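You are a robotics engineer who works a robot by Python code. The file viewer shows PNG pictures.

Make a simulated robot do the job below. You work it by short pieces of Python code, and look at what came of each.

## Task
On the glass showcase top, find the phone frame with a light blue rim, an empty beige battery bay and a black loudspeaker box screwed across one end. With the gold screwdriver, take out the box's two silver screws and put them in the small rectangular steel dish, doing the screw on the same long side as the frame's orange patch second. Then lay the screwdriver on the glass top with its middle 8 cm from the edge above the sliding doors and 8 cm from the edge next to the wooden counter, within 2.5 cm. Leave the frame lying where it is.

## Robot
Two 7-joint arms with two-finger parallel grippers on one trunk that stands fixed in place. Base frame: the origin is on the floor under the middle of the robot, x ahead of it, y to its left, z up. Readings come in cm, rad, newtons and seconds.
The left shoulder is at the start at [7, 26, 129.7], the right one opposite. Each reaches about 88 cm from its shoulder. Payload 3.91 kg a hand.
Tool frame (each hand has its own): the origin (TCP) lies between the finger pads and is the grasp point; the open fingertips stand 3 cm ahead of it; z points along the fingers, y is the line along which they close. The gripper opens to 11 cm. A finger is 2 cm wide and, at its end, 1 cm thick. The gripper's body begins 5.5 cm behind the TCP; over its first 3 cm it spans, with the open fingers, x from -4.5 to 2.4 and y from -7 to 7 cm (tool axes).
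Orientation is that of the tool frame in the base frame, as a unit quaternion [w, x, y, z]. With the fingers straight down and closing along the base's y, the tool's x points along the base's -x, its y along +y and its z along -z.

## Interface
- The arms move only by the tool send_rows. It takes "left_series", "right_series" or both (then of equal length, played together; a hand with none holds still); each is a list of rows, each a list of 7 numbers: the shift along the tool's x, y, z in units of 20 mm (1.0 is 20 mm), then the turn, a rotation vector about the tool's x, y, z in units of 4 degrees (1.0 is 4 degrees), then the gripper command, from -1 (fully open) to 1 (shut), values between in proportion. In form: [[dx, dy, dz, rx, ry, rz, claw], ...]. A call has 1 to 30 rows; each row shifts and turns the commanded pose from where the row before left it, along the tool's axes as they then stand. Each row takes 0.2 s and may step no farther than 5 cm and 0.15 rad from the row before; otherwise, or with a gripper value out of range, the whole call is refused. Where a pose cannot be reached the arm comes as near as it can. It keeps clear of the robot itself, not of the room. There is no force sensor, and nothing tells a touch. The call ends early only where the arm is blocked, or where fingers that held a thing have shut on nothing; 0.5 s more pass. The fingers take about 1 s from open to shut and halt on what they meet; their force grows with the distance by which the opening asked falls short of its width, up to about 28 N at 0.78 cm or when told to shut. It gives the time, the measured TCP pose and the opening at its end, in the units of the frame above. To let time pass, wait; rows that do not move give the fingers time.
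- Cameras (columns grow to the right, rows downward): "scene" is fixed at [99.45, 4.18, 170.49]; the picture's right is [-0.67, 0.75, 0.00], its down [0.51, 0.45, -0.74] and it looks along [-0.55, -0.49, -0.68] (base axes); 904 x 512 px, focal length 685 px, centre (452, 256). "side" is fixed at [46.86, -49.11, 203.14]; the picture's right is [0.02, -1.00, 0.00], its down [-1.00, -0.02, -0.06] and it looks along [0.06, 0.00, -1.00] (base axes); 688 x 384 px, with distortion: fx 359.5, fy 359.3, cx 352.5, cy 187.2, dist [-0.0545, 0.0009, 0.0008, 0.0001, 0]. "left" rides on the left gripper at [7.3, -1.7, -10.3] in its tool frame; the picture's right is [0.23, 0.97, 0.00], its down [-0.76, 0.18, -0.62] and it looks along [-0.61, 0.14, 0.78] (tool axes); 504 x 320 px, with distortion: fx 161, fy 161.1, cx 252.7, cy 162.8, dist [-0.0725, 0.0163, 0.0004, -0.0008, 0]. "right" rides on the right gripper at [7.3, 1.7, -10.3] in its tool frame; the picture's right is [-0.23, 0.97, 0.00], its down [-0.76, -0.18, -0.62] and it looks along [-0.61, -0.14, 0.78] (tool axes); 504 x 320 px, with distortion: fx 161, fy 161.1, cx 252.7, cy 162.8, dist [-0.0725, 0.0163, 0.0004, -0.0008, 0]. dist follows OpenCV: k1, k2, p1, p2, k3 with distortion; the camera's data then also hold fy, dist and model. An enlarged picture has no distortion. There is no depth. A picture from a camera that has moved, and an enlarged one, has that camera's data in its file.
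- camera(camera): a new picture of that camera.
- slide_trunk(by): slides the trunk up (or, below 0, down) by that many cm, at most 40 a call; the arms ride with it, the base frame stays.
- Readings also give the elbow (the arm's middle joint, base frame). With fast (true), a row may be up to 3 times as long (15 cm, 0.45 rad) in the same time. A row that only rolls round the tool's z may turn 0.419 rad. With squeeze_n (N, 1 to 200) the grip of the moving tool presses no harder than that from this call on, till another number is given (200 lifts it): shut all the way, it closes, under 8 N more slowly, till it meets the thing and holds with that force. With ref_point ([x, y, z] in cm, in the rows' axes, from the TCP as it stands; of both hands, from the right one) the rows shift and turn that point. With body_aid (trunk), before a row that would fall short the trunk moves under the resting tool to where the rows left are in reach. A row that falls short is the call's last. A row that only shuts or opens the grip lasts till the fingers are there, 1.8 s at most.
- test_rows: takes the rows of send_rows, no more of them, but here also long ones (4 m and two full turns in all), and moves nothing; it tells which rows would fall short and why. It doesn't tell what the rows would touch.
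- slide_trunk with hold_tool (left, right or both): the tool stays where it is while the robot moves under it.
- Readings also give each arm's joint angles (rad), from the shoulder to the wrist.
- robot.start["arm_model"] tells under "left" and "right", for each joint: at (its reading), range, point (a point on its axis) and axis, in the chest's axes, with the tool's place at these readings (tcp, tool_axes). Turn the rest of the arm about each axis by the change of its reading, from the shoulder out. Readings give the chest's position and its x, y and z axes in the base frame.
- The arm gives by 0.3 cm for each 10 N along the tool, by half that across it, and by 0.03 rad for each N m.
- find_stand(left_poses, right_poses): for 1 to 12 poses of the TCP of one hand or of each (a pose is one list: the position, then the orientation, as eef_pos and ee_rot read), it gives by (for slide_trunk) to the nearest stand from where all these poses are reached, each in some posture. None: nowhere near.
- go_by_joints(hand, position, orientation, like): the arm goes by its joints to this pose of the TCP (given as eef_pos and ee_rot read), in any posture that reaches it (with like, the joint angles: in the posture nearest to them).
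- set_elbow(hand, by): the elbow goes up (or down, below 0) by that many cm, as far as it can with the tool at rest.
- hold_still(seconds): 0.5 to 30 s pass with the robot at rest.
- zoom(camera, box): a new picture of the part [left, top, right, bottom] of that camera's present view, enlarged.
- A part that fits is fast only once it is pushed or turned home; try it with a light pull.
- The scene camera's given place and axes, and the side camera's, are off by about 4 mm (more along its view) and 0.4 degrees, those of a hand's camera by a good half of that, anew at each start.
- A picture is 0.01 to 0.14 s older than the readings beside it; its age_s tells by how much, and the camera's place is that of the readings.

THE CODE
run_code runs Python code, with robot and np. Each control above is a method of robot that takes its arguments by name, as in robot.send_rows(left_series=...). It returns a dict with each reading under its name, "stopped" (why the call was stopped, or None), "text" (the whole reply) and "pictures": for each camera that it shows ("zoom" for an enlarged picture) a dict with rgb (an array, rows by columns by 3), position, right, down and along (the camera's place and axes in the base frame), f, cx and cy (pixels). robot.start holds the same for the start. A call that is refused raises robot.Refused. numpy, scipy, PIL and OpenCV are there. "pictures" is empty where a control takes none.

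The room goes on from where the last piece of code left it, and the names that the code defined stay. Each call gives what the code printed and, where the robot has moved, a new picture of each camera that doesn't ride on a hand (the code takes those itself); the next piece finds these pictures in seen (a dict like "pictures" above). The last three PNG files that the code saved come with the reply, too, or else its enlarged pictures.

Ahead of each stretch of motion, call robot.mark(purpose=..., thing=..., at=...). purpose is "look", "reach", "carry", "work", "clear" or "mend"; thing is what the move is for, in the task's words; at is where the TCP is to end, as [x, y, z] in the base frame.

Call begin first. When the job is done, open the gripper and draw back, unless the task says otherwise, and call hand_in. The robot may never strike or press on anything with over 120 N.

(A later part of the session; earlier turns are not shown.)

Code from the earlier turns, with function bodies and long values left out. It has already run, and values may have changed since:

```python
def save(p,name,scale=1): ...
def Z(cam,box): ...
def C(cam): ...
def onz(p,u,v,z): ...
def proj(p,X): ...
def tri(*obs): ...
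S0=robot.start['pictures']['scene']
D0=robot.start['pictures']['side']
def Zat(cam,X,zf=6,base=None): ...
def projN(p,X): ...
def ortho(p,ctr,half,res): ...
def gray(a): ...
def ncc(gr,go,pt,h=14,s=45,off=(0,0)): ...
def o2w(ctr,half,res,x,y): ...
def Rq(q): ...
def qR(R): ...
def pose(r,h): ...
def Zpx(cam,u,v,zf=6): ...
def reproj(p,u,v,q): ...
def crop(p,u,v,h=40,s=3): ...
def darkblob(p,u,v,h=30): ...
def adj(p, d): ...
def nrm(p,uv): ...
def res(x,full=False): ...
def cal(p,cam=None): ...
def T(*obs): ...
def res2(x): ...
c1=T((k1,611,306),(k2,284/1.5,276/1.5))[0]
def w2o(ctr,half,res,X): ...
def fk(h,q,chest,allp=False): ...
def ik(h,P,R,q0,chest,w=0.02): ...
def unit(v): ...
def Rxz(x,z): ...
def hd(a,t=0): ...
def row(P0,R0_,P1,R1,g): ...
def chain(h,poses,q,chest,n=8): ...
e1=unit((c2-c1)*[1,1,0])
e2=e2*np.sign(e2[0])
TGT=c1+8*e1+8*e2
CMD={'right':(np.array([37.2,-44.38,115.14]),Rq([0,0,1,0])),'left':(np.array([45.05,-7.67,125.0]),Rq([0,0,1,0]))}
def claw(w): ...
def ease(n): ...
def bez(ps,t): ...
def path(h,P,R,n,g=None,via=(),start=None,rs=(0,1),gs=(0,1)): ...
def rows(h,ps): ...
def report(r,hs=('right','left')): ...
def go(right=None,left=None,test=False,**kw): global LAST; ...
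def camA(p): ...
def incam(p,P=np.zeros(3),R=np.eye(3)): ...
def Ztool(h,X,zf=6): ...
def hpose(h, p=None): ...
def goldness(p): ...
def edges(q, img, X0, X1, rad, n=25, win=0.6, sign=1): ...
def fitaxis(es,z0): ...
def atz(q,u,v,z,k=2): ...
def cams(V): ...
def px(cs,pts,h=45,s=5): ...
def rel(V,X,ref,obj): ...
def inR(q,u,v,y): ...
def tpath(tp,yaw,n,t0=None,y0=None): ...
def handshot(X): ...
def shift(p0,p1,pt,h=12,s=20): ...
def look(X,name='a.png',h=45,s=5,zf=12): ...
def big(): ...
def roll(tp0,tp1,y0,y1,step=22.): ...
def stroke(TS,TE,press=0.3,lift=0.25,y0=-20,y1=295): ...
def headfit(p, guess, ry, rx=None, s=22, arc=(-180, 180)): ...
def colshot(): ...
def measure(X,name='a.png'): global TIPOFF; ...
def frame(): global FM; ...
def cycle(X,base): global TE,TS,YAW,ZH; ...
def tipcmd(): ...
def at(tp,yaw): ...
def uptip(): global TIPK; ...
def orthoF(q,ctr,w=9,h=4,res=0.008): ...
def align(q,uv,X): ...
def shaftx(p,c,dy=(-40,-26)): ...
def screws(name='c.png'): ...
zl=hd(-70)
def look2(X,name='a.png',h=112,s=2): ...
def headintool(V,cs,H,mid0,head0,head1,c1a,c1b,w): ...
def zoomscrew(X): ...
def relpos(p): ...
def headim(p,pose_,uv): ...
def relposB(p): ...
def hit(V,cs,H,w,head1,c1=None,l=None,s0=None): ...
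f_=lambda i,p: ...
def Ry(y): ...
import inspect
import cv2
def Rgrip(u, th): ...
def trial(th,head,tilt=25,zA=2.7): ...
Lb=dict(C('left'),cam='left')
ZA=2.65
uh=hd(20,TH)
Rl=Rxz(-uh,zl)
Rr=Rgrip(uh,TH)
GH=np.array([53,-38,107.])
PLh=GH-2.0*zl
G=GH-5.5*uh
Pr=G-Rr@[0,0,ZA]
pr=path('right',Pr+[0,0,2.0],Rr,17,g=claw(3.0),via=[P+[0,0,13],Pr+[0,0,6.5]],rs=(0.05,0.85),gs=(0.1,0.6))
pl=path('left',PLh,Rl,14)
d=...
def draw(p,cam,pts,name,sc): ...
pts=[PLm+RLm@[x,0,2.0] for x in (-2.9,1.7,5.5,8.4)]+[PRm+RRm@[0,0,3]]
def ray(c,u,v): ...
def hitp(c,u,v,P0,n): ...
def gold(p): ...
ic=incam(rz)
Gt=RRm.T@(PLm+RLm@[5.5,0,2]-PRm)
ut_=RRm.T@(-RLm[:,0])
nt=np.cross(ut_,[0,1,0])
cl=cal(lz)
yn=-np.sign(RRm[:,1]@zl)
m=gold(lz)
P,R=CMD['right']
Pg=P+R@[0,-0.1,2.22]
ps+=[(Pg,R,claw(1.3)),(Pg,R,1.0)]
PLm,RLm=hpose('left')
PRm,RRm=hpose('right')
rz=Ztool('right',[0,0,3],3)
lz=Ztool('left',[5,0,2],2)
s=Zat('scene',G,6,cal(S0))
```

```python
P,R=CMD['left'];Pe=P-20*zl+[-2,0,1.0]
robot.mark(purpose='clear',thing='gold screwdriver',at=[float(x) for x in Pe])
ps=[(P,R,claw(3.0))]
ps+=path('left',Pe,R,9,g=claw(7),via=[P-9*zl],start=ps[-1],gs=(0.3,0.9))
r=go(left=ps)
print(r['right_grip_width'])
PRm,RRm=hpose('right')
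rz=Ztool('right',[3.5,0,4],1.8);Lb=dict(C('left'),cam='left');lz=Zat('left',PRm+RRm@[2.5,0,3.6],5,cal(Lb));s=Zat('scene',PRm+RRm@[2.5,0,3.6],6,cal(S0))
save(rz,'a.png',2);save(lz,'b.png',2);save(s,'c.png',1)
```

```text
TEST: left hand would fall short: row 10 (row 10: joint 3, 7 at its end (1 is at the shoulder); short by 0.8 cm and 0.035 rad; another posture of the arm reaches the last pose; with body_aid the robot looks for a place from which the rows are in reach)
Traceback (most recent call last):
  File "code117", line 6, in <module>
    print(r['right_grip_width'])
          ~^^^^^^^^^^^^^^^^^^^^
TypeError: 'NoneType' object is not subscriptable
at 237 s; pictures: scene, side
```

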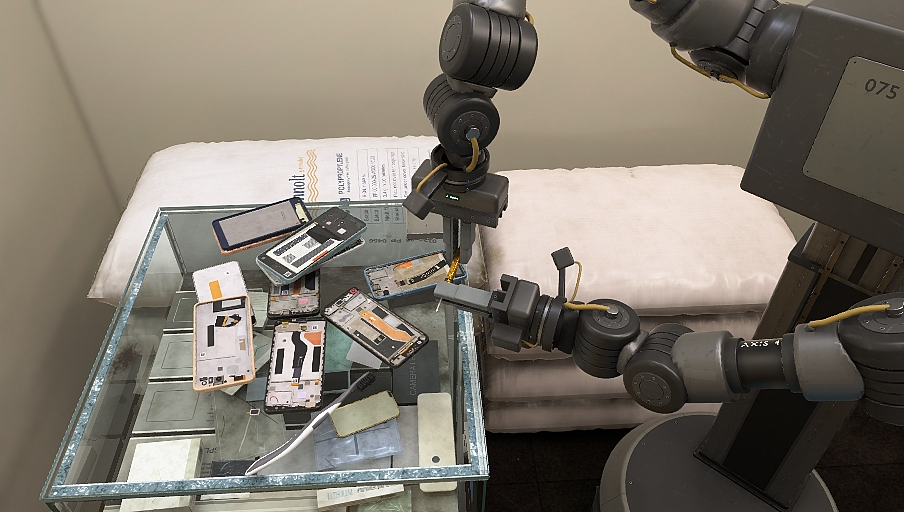

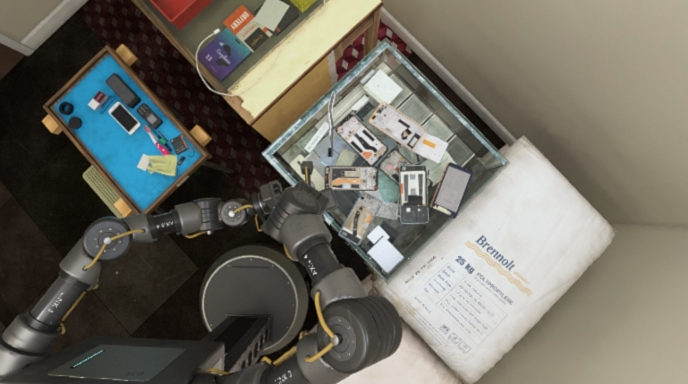

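```python
P,R=CMD['left'];Pe=P-19*zl+[-2,0,0.0];Re=Rxz(-hd(20,50),zl)
robot.mark(purpose='clear',thing='gold screwdriver',at=[float(x) for x in Pe])
ps=[(P,R,claw(3.0))]
ps+=path('left',Pe,Re,10,g=claw(7),via=[P-9*zl],start=ps[-1],gs=(0.3,0.9),rs=(0.25,1))
r=go(left=ps)
if r:
    print(r['right_grip_width'])
    PRm,RRm=hpose('right')
    rz=Ztool('right',[3.5,0,4],1.8);Lb=dict(C('left'),cam='left');lz=Zat('left',PRm+RRm@[2.5,0,3.6],5,cal(Lb));s=Zat('scene',PRm+RRm@[2.5,0,3.6],6,cal(S0))
    save(rz,'a.png',2);save(lz,'b.png',2);save(s,'c.png',1)
```

```text
t 240.3 stopped None chest [-0.02, -0.03, 129.59]
left [ 43.93 -18.29 106.96] err [ 0.1124 -0.0235 -0.04  ] rot err [-0.0011  0.0024  0.0027] w 7.01 q [1.319, 0.065, -2.213, 1.84, 0.806, -0.471, -2.73]
0.83
at 240 s; pictures: scene, side, a.png, b.png, c.png
```

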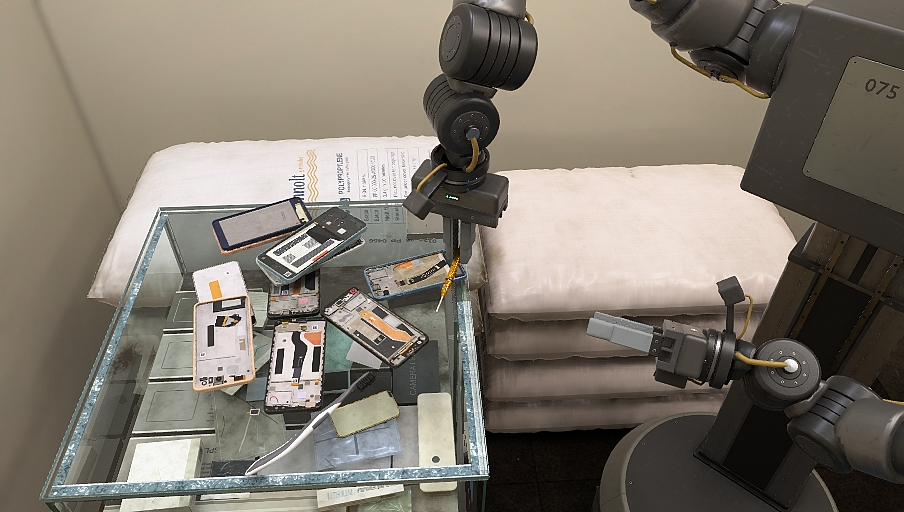

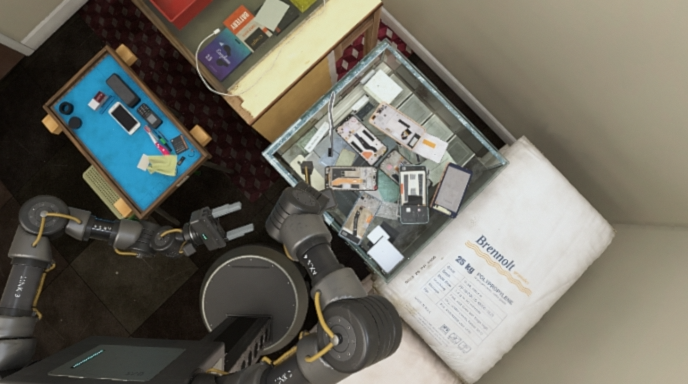

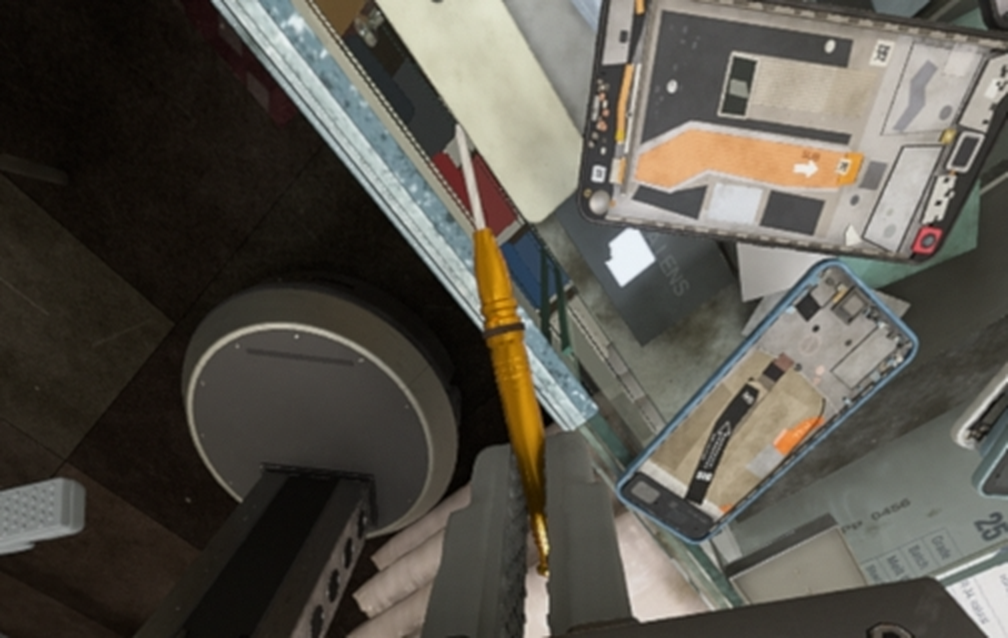

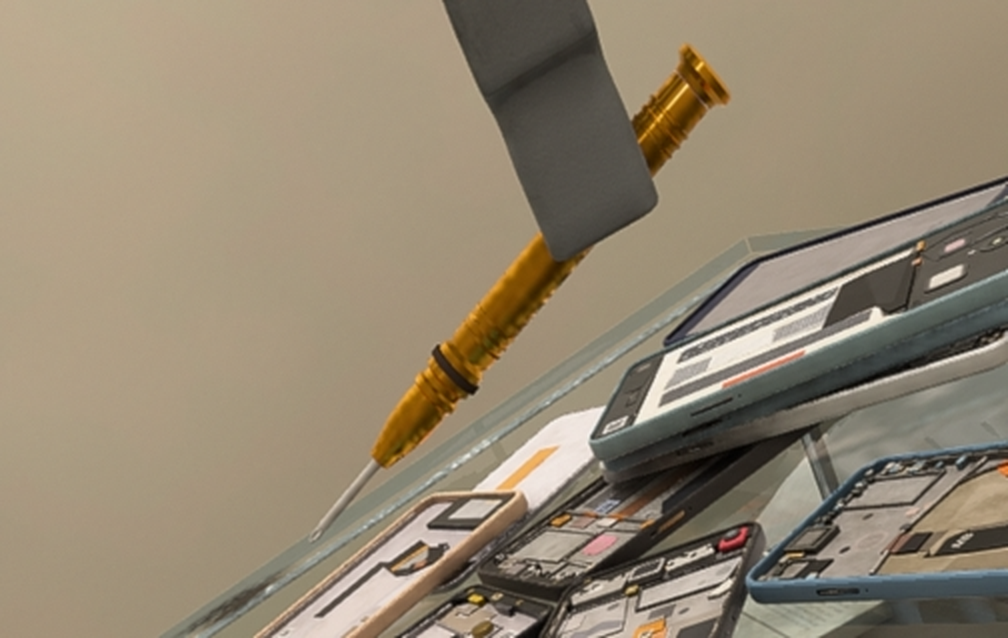

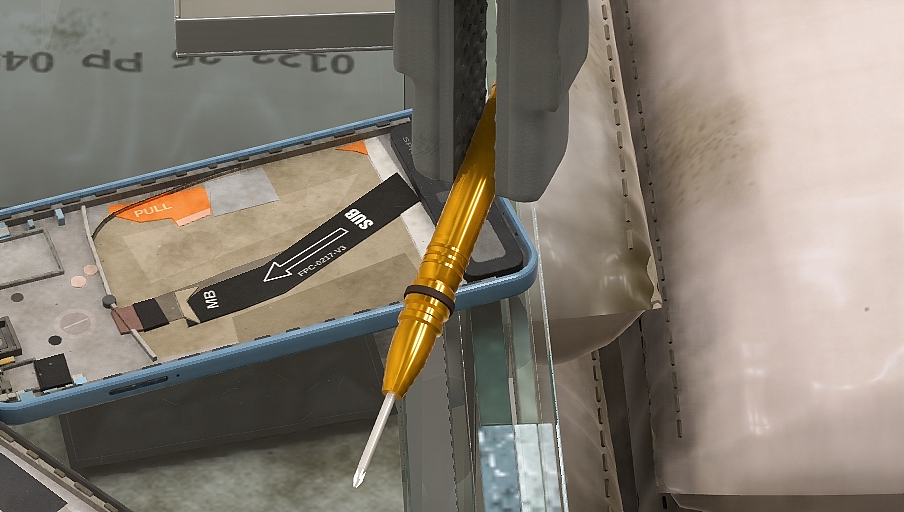

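```python
cl=cal(lz);yn=-np.sign(RRm[:,1]@zl)
f_=lambda u,v,y=0:RRm.T@(hitp(cl,u/2,v/2,PRm+RRm@[0,yn*y,0],RRm[:,1])-PRm)
tip=f_(310,543);cap=f_(709,71);ring=f_(455,369);k1=f_(661,205,0.5);k2=f_(555,264,0.5)
print(tip,ring,cap,k1,k2,np.linalg.norm(tip-cap))
off=np.array([0,0,3.0])-np.r_[(k1[0]+k2[0])/2,0,(k1[2]+k2[2])/2];print(off)
tip+=off;cap+=off;us=unit(tip-cap);print(us,np.degrees(np.arcsin(us[2])),'axis z at x=0',cap[2]-cap[0]*us[2]/us[0])
print('cap dia',np.linalg.norm(f_(684,44)-f_(728,104)),'ring dia',np.linalg.norm(f_(434,346)-f_(475,394)))
print(tri((cal(lz),155,271.5),(cal(s),355,487),(cal(rz),229,62)),PRm+RRm@tip)
mid=(tip+cap)/2;th=np.degrees(np.arcsin(us[2]))
for head in (25,32,40,45):
    Rt=Rgrip(hd(head,1.0),th);low=(Rt@[-0.95,0,3.03])[2]
    Pt=np.r_[TGT[:2],0]-Rt@mid;Pt[2]=95.05-low
    print(head,Pt,'axis z',(Pt+Rt@cap)[2],(Pt+Rt@tip)[2])
    P,R=CMD['right'];go(right=path('right',Pt-[0,0,0.3],Rt,16,via=[P+[6,2,-2],Pt+[0,0,6]],rs=(0,0.8)),test=True)
```

```text
[ 7.9732 -0.      5.4781] [ 3.6491 -0.      3.826 ] [-2.6461 -0.      1.5007] [-1.0725 -0.5     2.9571] [ 1.0764 -0.5     2.9551] 11.339741400304533
[-0.0019  0.      0.0439]
[0.9365 0.     0.3507] 20.533171275600125 axis z at x=0 2.536439984855774
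cap dia 1.2429510084593478 ring dia 1.1940226823724527
(array([ 55.5346, -37.1246, 105.9003]), [0.075, 0.047, 0.101]) [ 55.5527 -37.0375 105.9087]
25 [ 60.4024 -34.0627  98.2233] axis z 95.88213927190048 95.68423349608868
TEST: every row is in reach
32 [ 60.6174 -34.4586  98.2233] axis z 95.88213927190048 95.68423349608868
TEST: every row is in reach
40 [ 60.92   -34.8751  98.2233] axis z 95.88213927190048 95.68423349608868
TEST: every row is in reach
45 [ 61.1375 -35.1124  98.2233] axis z 95.88213927190048 95.68423349608868
TEST: every row is in reach
at 240 s; pictures: scene, side
```

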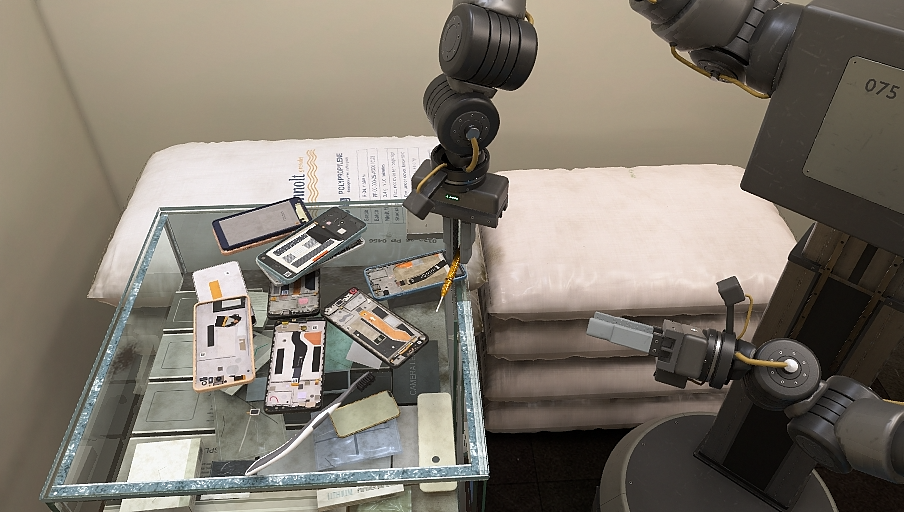

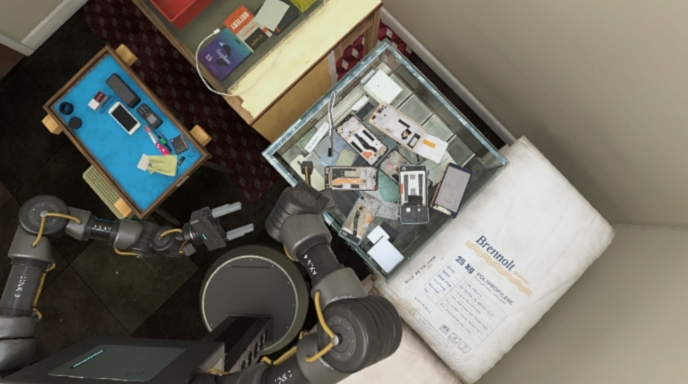

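```python
Rt=Rgrip(hd(35,1.0),th);low=(Rt@[-0.95,0,3.03])[2]
Pt=np.r_[TGT[:2],0]-Rt@mid;Pt[2]=95.05-low;Pt[1]+=0.12
robot.mark(purpose='carry',thing='gold screwdriver',at=[float(x) for x in Pt])
P,R=CMD['right'];r=go(right=path('right',Pt+[0,0,0.6],Rt,16,via=[P+[6,2,-2],Pt+[0,0,6]],rs=(0,0.8)))
PRm,RRm=hpose('right');X=PRm+RRm@mid;print(X,PRm+RRm@[-0.95,0,3.03])
rz=Ztool('right',[3.5,0,4],1.5);Lb=dict(C('left'),cam='left');lz=Zat('left',X,5,cal(Lb));s=Zat('scene',X,6,cal(S0))
save(rz,'a.png',2);save(lz,'b.png',2);save(s,'c.png',1)
```

```text
t 243.8 stopped None chest [-0.01, -0.03, 129.61]
right [ 60.82 -34.59  98.94] err [ 0.096  -0.0903  0.1167] rot err [0.0006 0.0039 0.0017] w 0.82 q [-1.164, 2.513, 0.501, 1.628, -0.415, 0.164, -1.169]
[ 63.8395 -32.4865  96.4723] [ 60.9137 -34.5421  95.757 ]
at 244 s; pictures: scene, side, a.png, b.png, c.png
```

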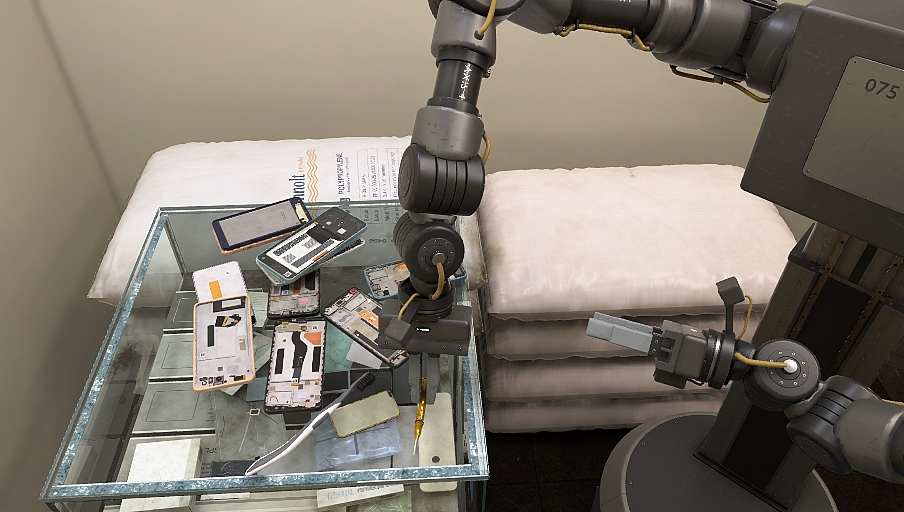

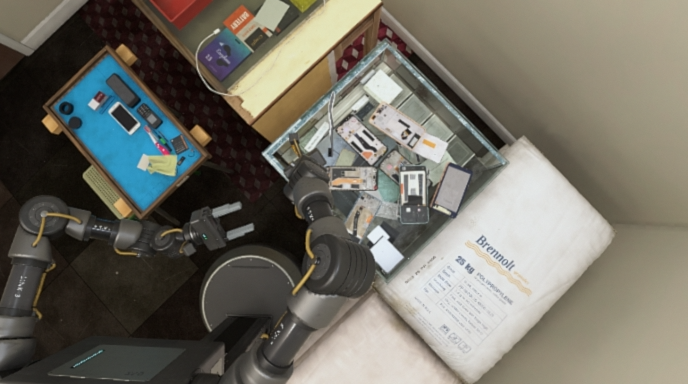

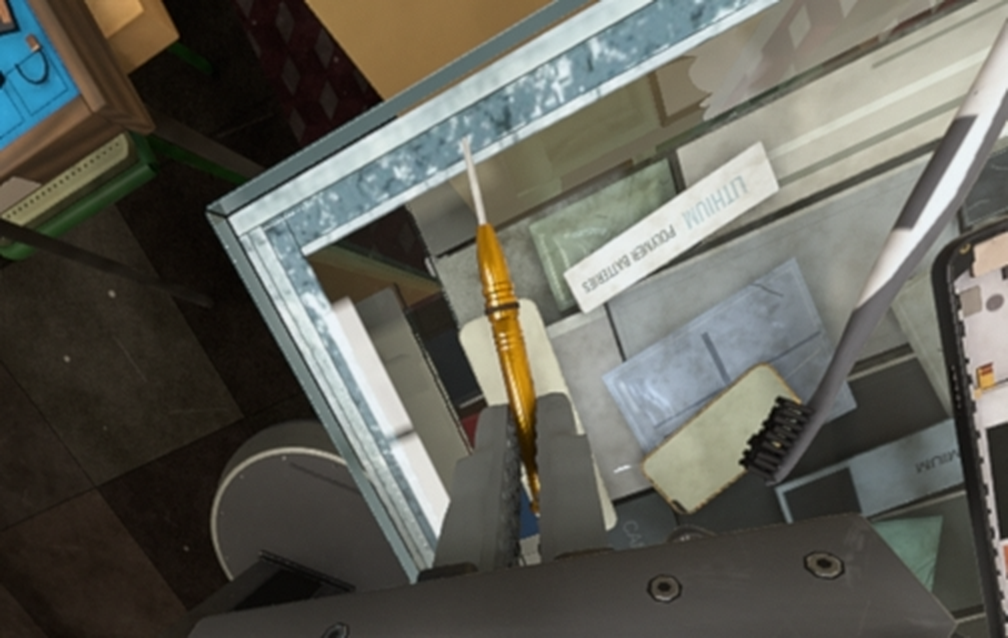

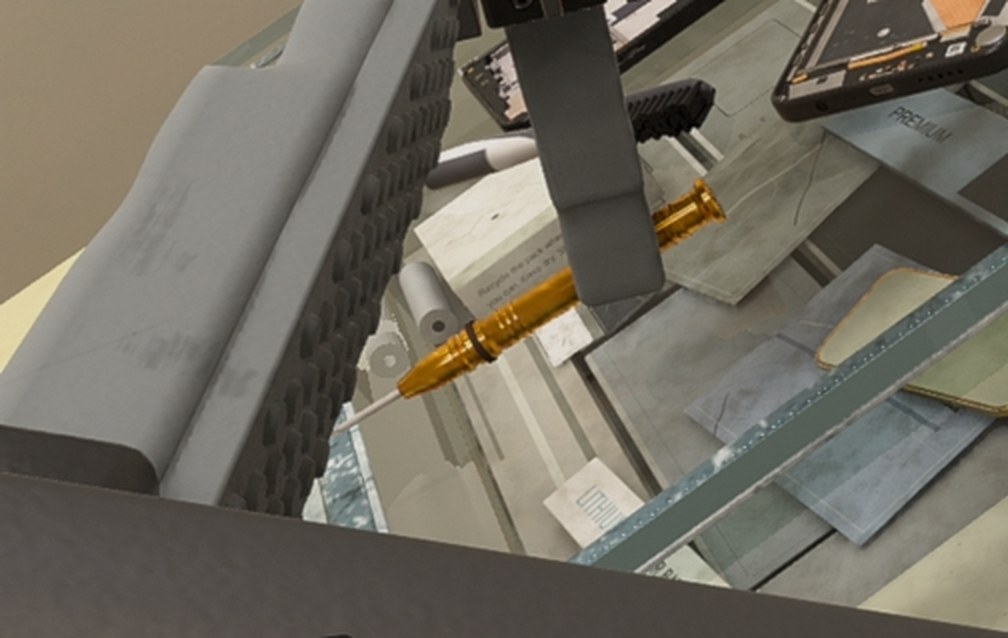

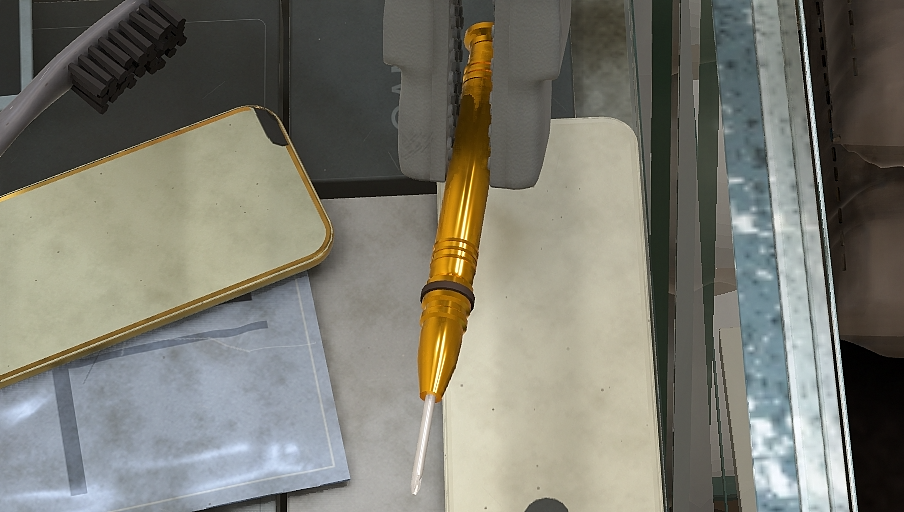

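```python
Rb=dict(C('right'),cam='right')
Xc=np.r_[c1[:2],95]
k_r=Zat('right',Xc,8,cal(Rb));k_s=Zat('scene',Xc,12,cal(S0));k_d=Zat('side',Xc,12,cal(D0))
cs=[proj(cal(p),Xc) for p in (k_r,k_s,k_d)];print(cs)
draw(k_r,cal(k_r),[Xc],'a.png',2);draw(k_s,cal(k_s),[Xc],'b.png',1);draw(k_d,cal(k_d),[Xc],'c.png',1)
```

```text
[array([255.641 , 161.8466]), array([451.8351, 255.8284]), array([345.7652, 191.8343])]
at 244 s; pictures: a.png, b.png, c.png
```

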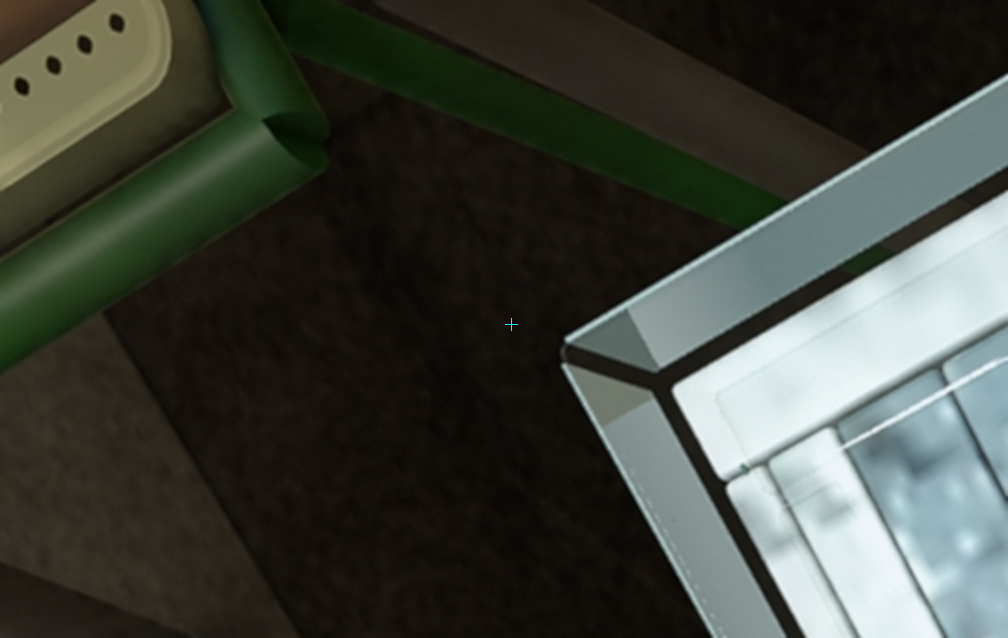

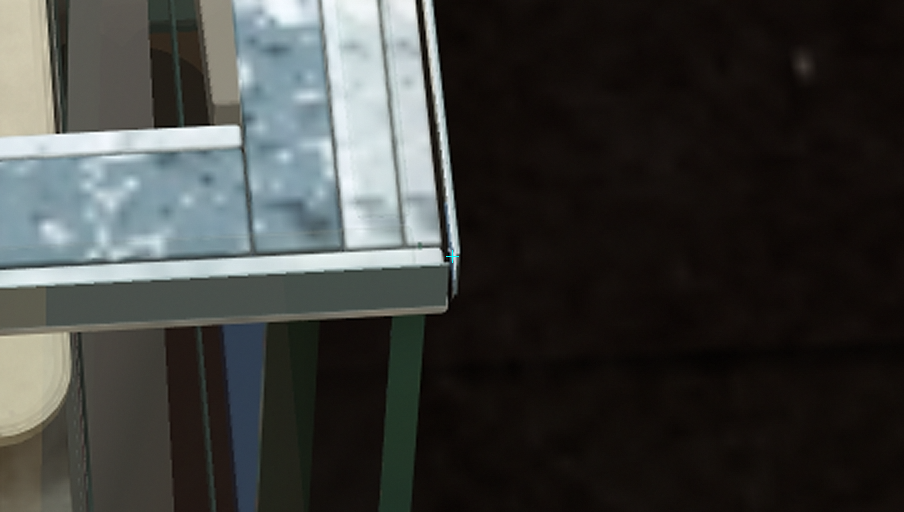

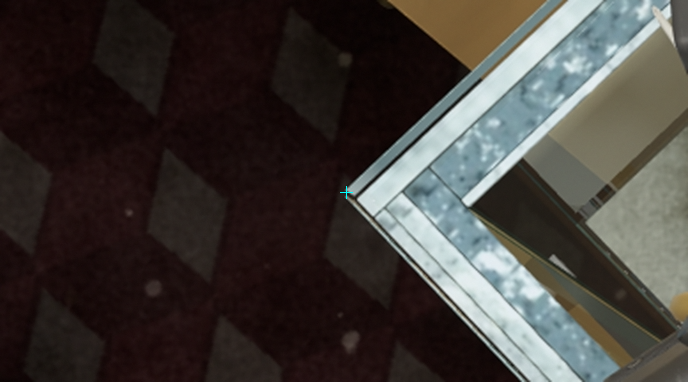

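```python
print(tri((cal(k_r),277,174),(cal(k_s),459,262),(cal(k_d),346,192)))
P,R=CMD['right'];Pf=P+[0,-0.05,-0.72]
r=go(right=path('right',Pf,R,4))
if r:
    PRm,RRm=hpose('right');X=PRm+RRm@mid;print(X,PRm+RRm@[-0.95,0,3.03])
    robot.mark(purpose='clear',thing='gold screwdriver',at=[float(x) for x in Pf])
    r=go(right=[(Pf,R,claw(1.25))]*3)
    rz=Ztool('right',[3.5,0,4],1.5);Lb=dict(C('left'),cam='left');lz=Zat('left',X,5,cal(Lb));s=Zat('scene',X,6,cal(S0))
    save(rz,'a.png',2);save(lz,'b.png',2);save(s,'c.png',1)
```

```text
(array([ 63.68  , -21.1847,  94.7402]), [0.081, 0.068, 0.093])
t 244.9 stopped None chest [-0.01, -0.03, 129.56]
right [ 60.77 -34.76  98.2 ] err [ 0.046  -0.2103  0.0967] rot err [0.0019 0.0064 0.0021] w 0.82 q [-1.161, 2.548, 0.433, 1.621, -0.342, 0.169, -1.14]
[ 63.7839 -32.6115  95.6594] [ 60.8587 -34.667   94.9418]
t 245.8 stopped None chest [-0.02, -0.03, 129.57]
right [ 60.78 -34.79  98.18] err [ 0.056  -0.2403  0.0767] rot err [ 0.0043 -0.0015  0.0023] w 1.18 q [-1.162, 2.541, 0.433, 1.625, -0.335, 0.164, -1.143]
at 246 s; pictures: scene, side, a.png, b.png, c.png
```

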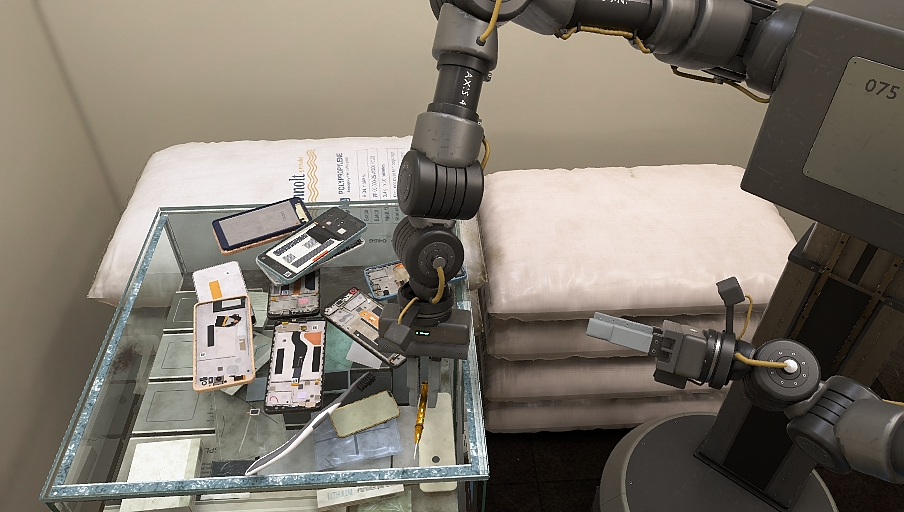

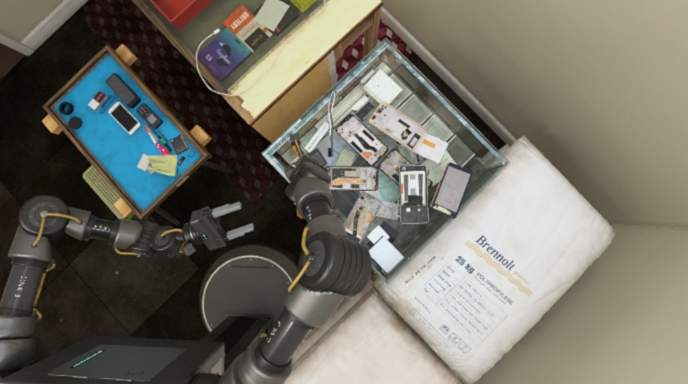

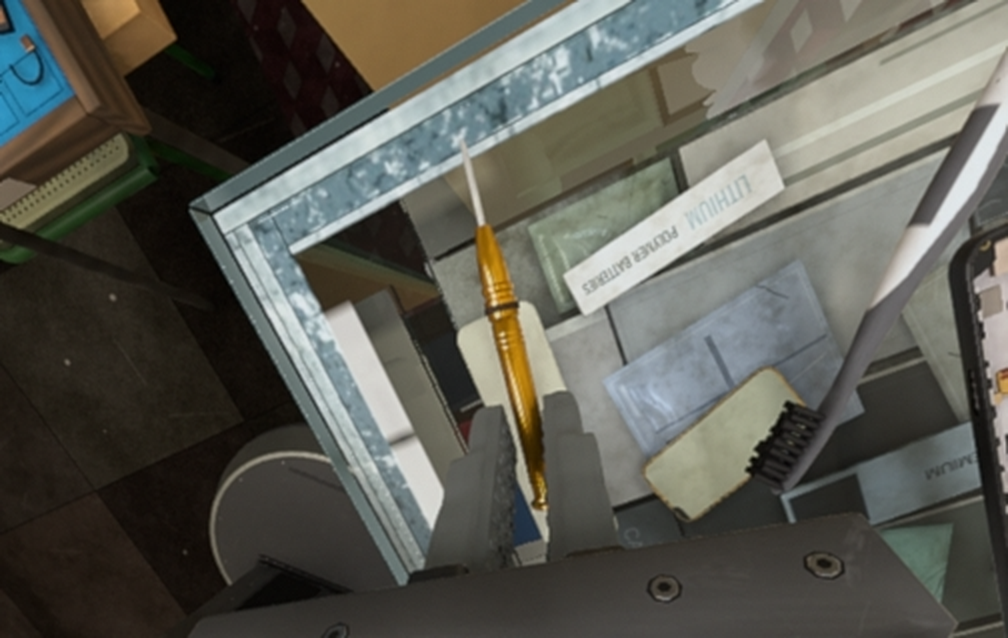

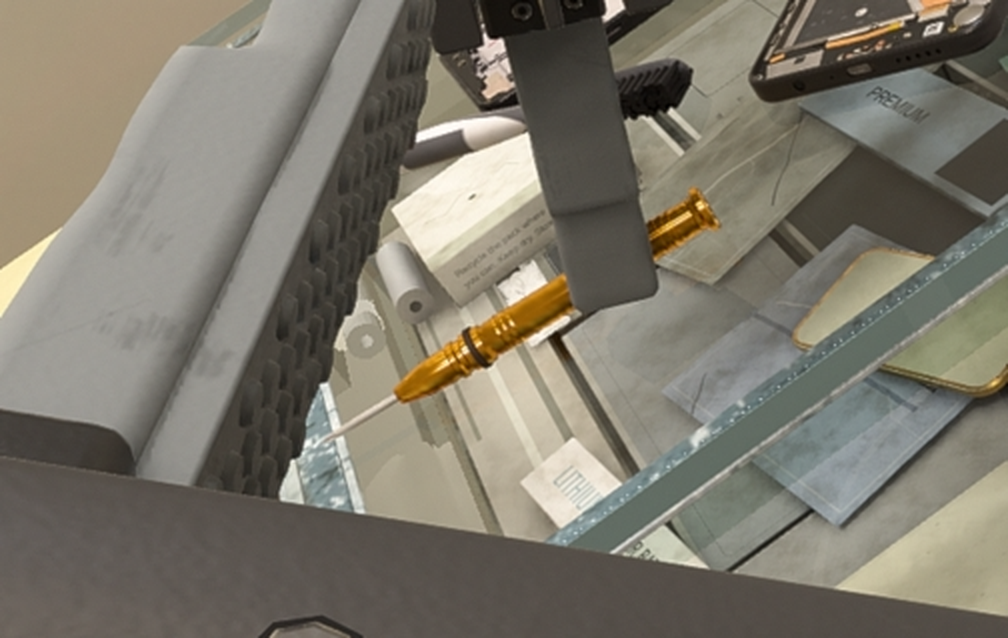

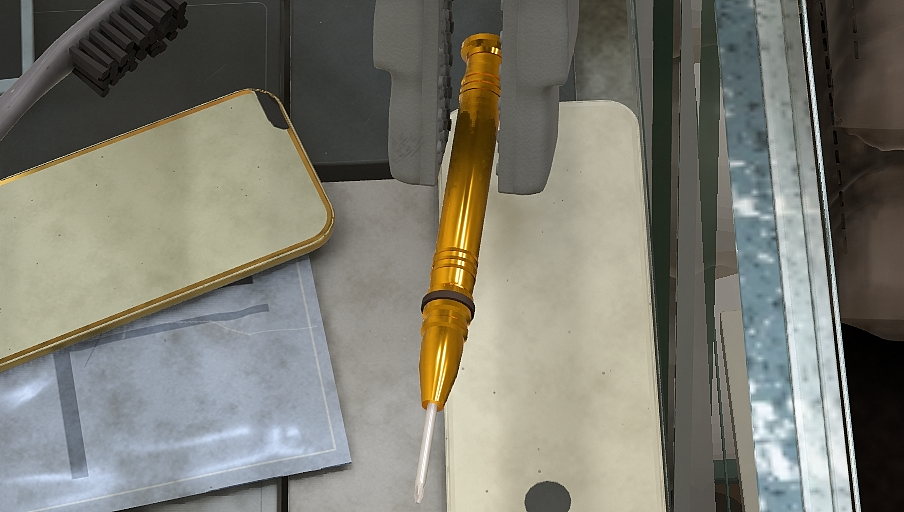

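```python
P,R=CMD['right'];Pe=P+[-9,-6,17]
robot.mark(purpose='clear',thing='gold screwdriver',at=[float(x) for x in Pe])
ps=[(P,R,claw(2.6))]
ps+=path('right',Pe,R,11,g=claw(7),via=[P+[-1.5,-1,8]],start=ps[-1],gs=(0.1,0.8))
r=go(right=ps)
if r:
    Xm=np.r_[TGT[:2],95.5]
    s=Zat('scene',Xm+[0,3,0],3.5,cal(S0));d=Zat('side',Xm+[0,3,0],6,cal(D0));Rb=dict(C('right'),cam='right');rz=Zat('right',Xm+[0,3,0],2.5,cal(Rb))
    draw(s,cal(s),[Xm],'a.png',1);draw(d,cal(d),[Xm],'b.png',2);draw(rz,cal(rz),[Xm],'c.png',2)
```

```text
t 249.0 stopped None chest [0.04, -0.02, 129.65]
right [ 51.69 -40.73 115.14] err [-0.034  -0.1803  0.0367] rot err [-0.0023  0.0009 -0.001 ] w 7.03 q [-0.562, 2.323, 0.297, 1.953, -0.614, 0.323, -1.204]
at 249 s; pictures: scene, side, a.png, b.png, c.png
```

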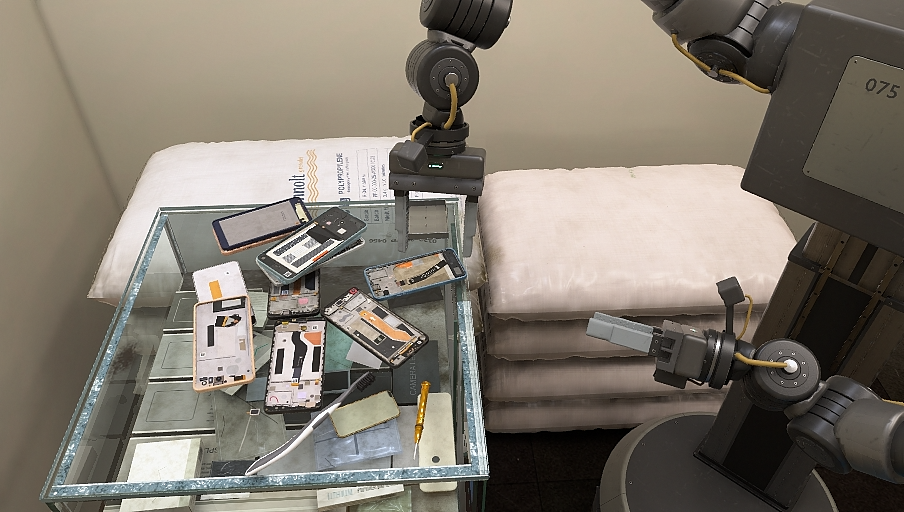

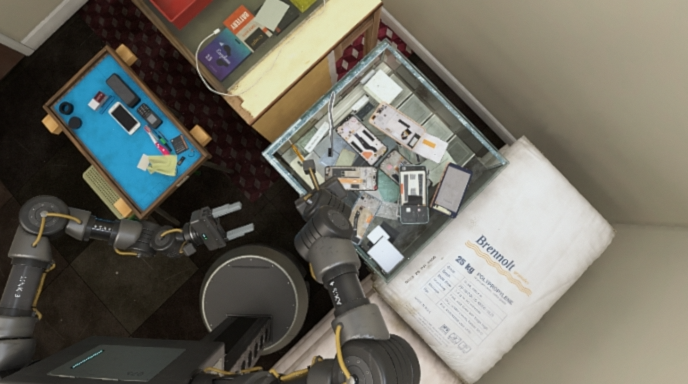

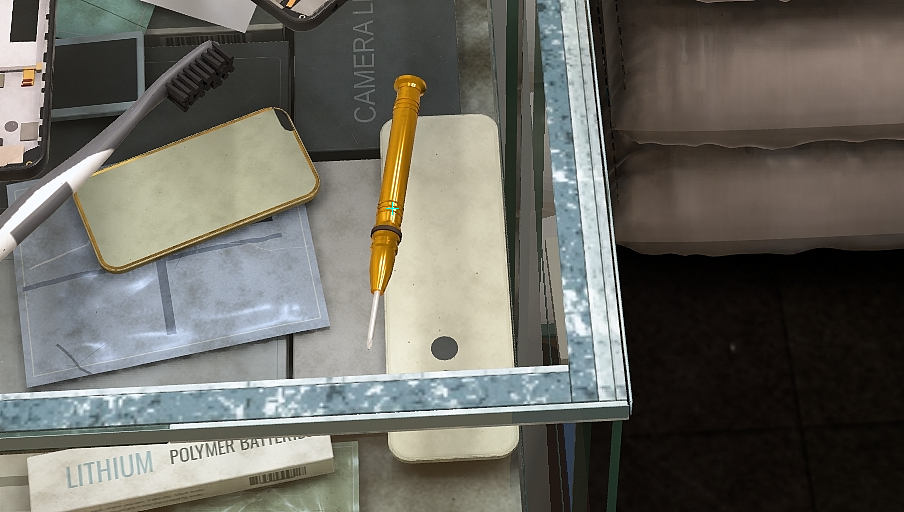

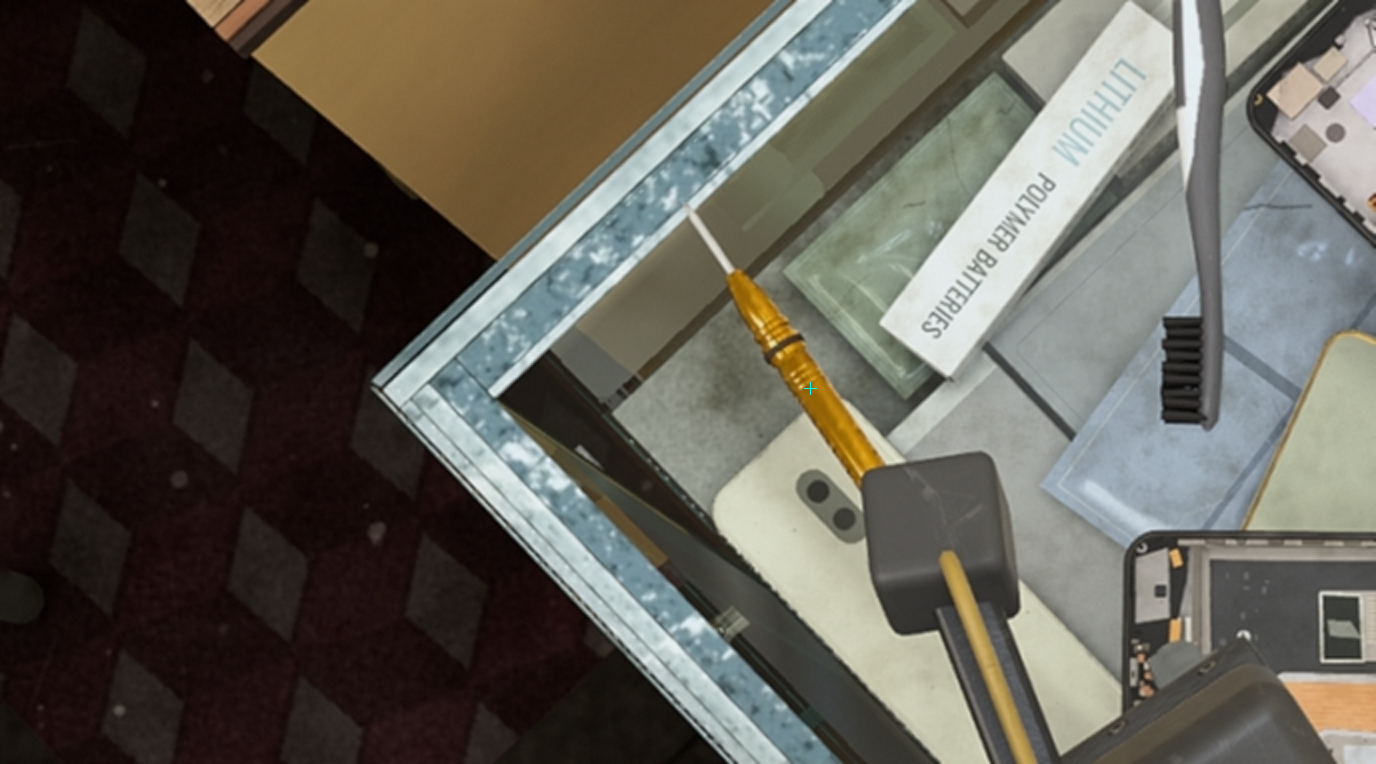

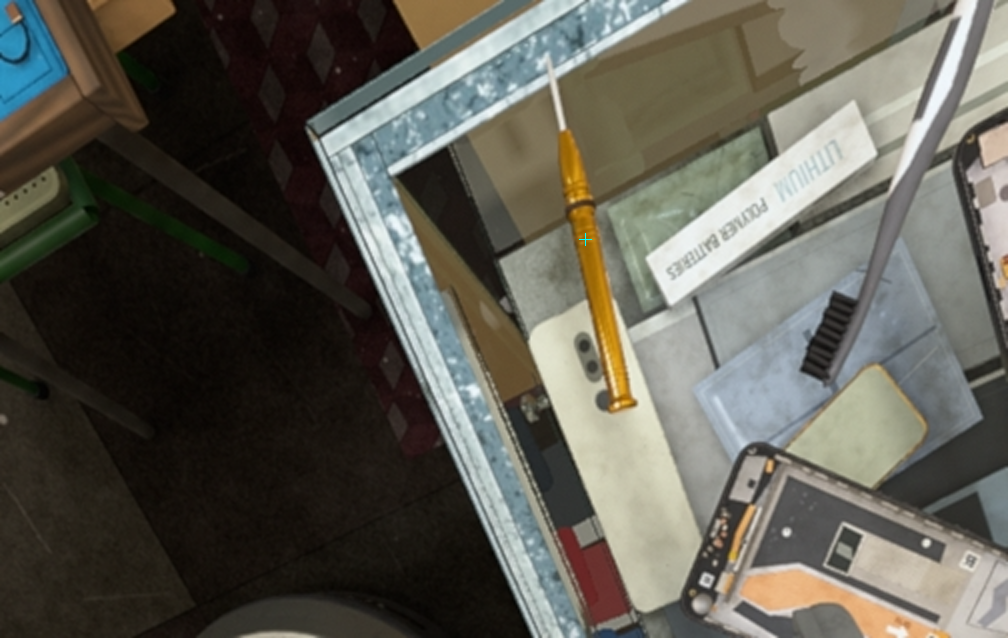

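```python
tp,e_1=tri((cal(s),369,349),(cal(d),343.5,102.5),(cal(rz),273.5,27));cp,e_2=tri((cal(s),411,83),(cal(rz),311.5,203.5))
m_=(tp+cp)/2;print(tp,cp,m_,e_1,e_2,'from counter edge',(m_-c1)@e1,'from door edge',(m_-c1)@e2)
s2=Zat('scene',Xm+[0,3,0],3.5,cal(S0));print('screwdriver drift px',shift(s,s2,np.array([388.,232.]),14,40))
frame()
a=Zat('scene',[39,-54,95.5],5,cal(S0));save(a,'a.png',1.5)
Lb=C('left');save(Lb,'b.png',2)
save(np.vstack([S0['rgb'],C('scene')['rgb']]),'c.png',1)
```

```text
[ 68.3725 -29.214   95.2883] [ 59.1498 -35.8913  95.4384] [ 63.7612 -32.5526  95.3633] [0.025, 0.072, 0.06] [0.021, 0.021] from counter edge 8.02463817405188 from door edge 8.045127844928963
screwdriver drift px [ 0.0381 -0.0071  1.    ]
frame moved [array([ 0.1394, -0.0511,  0.    ]), array([0.2865, 0.2813, 0.    ])]
at 249 s; pictures: a.png, b.png, c.png
```

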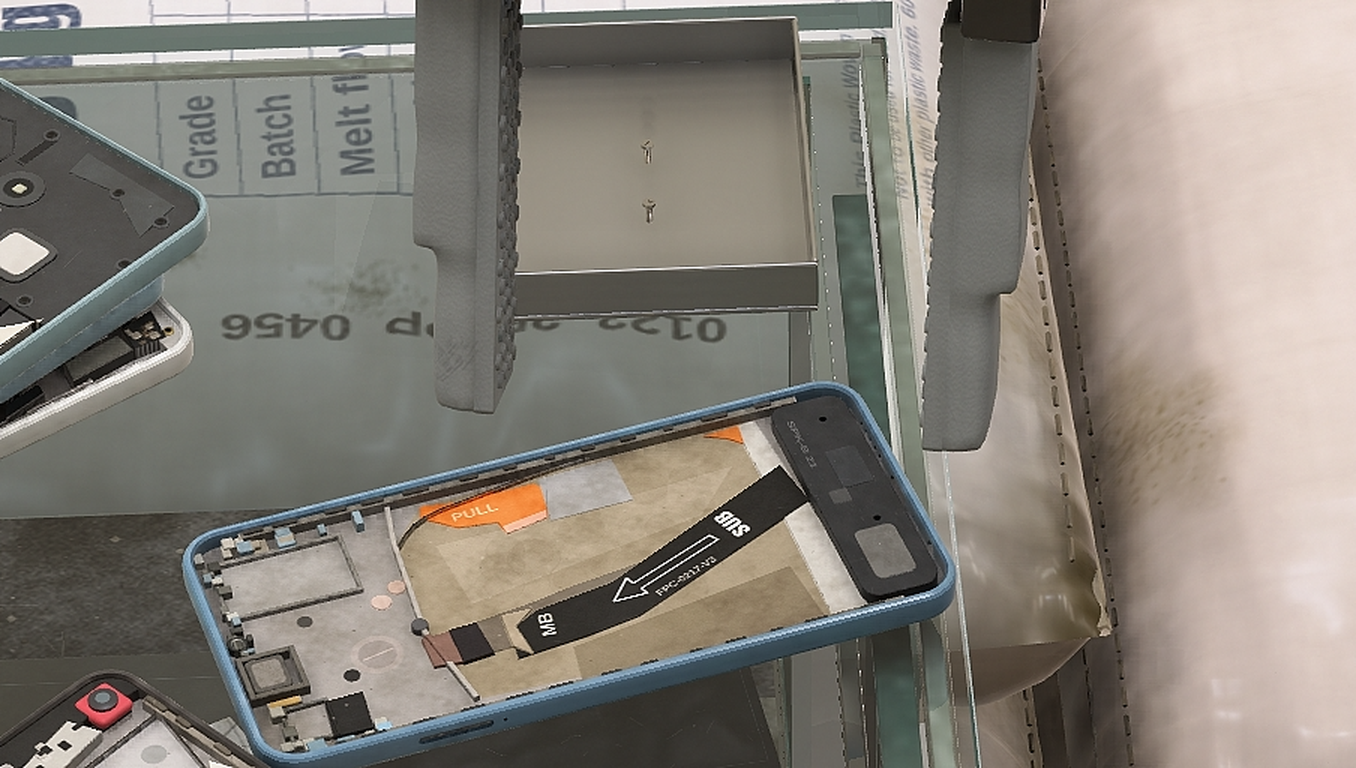

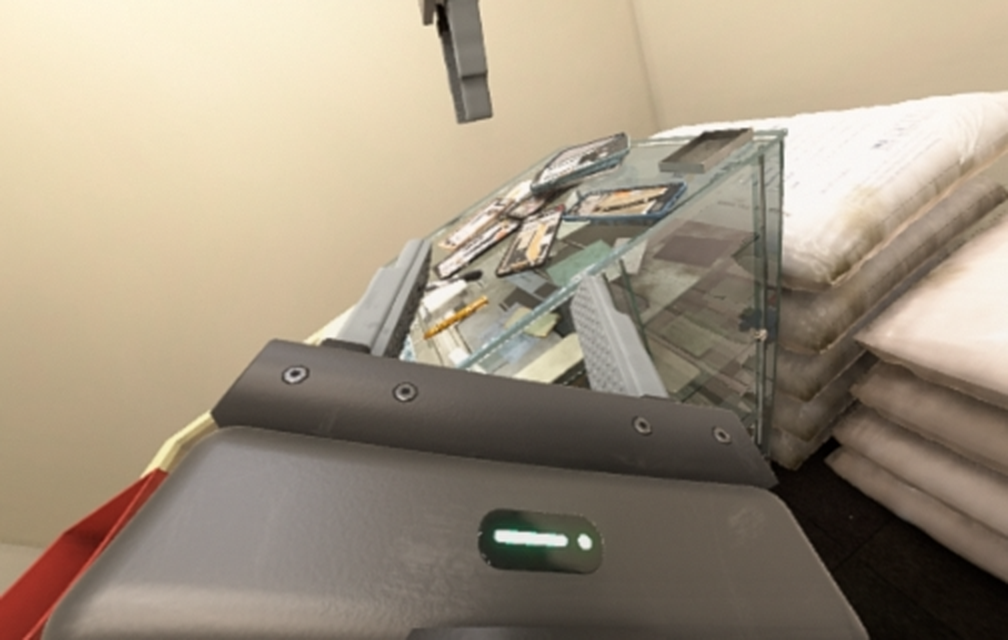

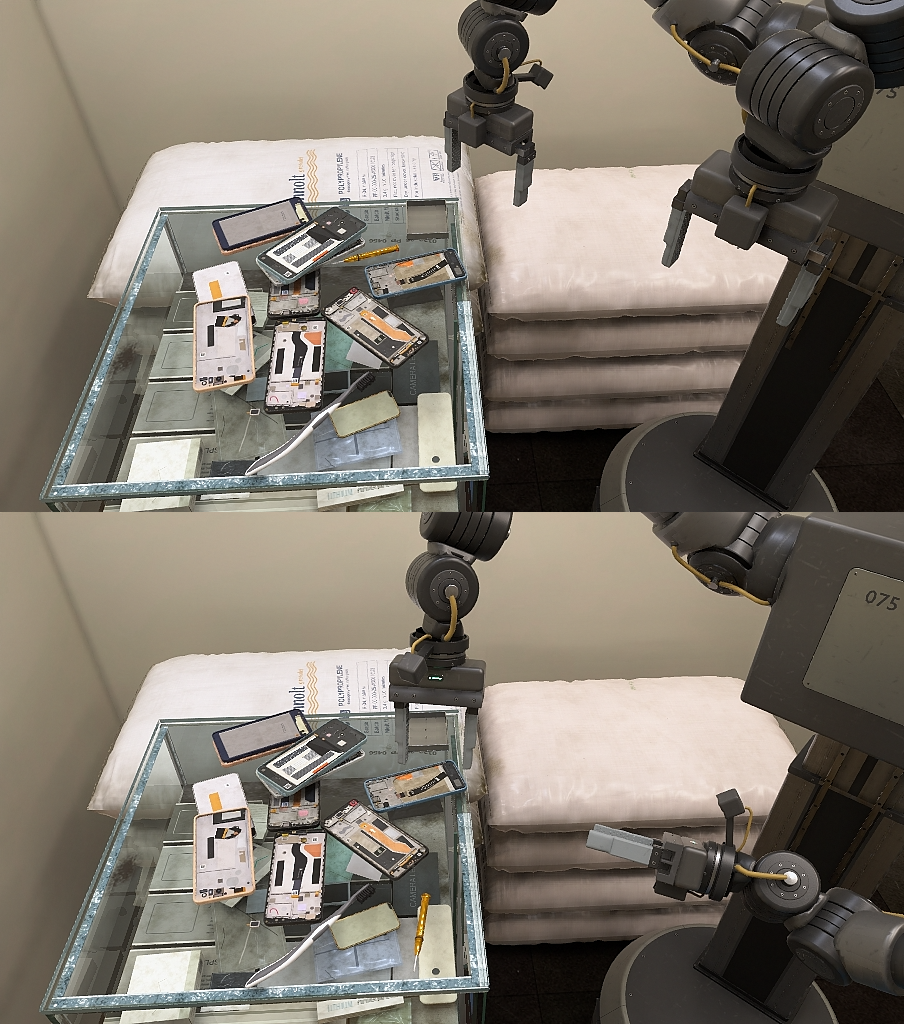

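Request:
hand_in()

```text
Handed in.
```

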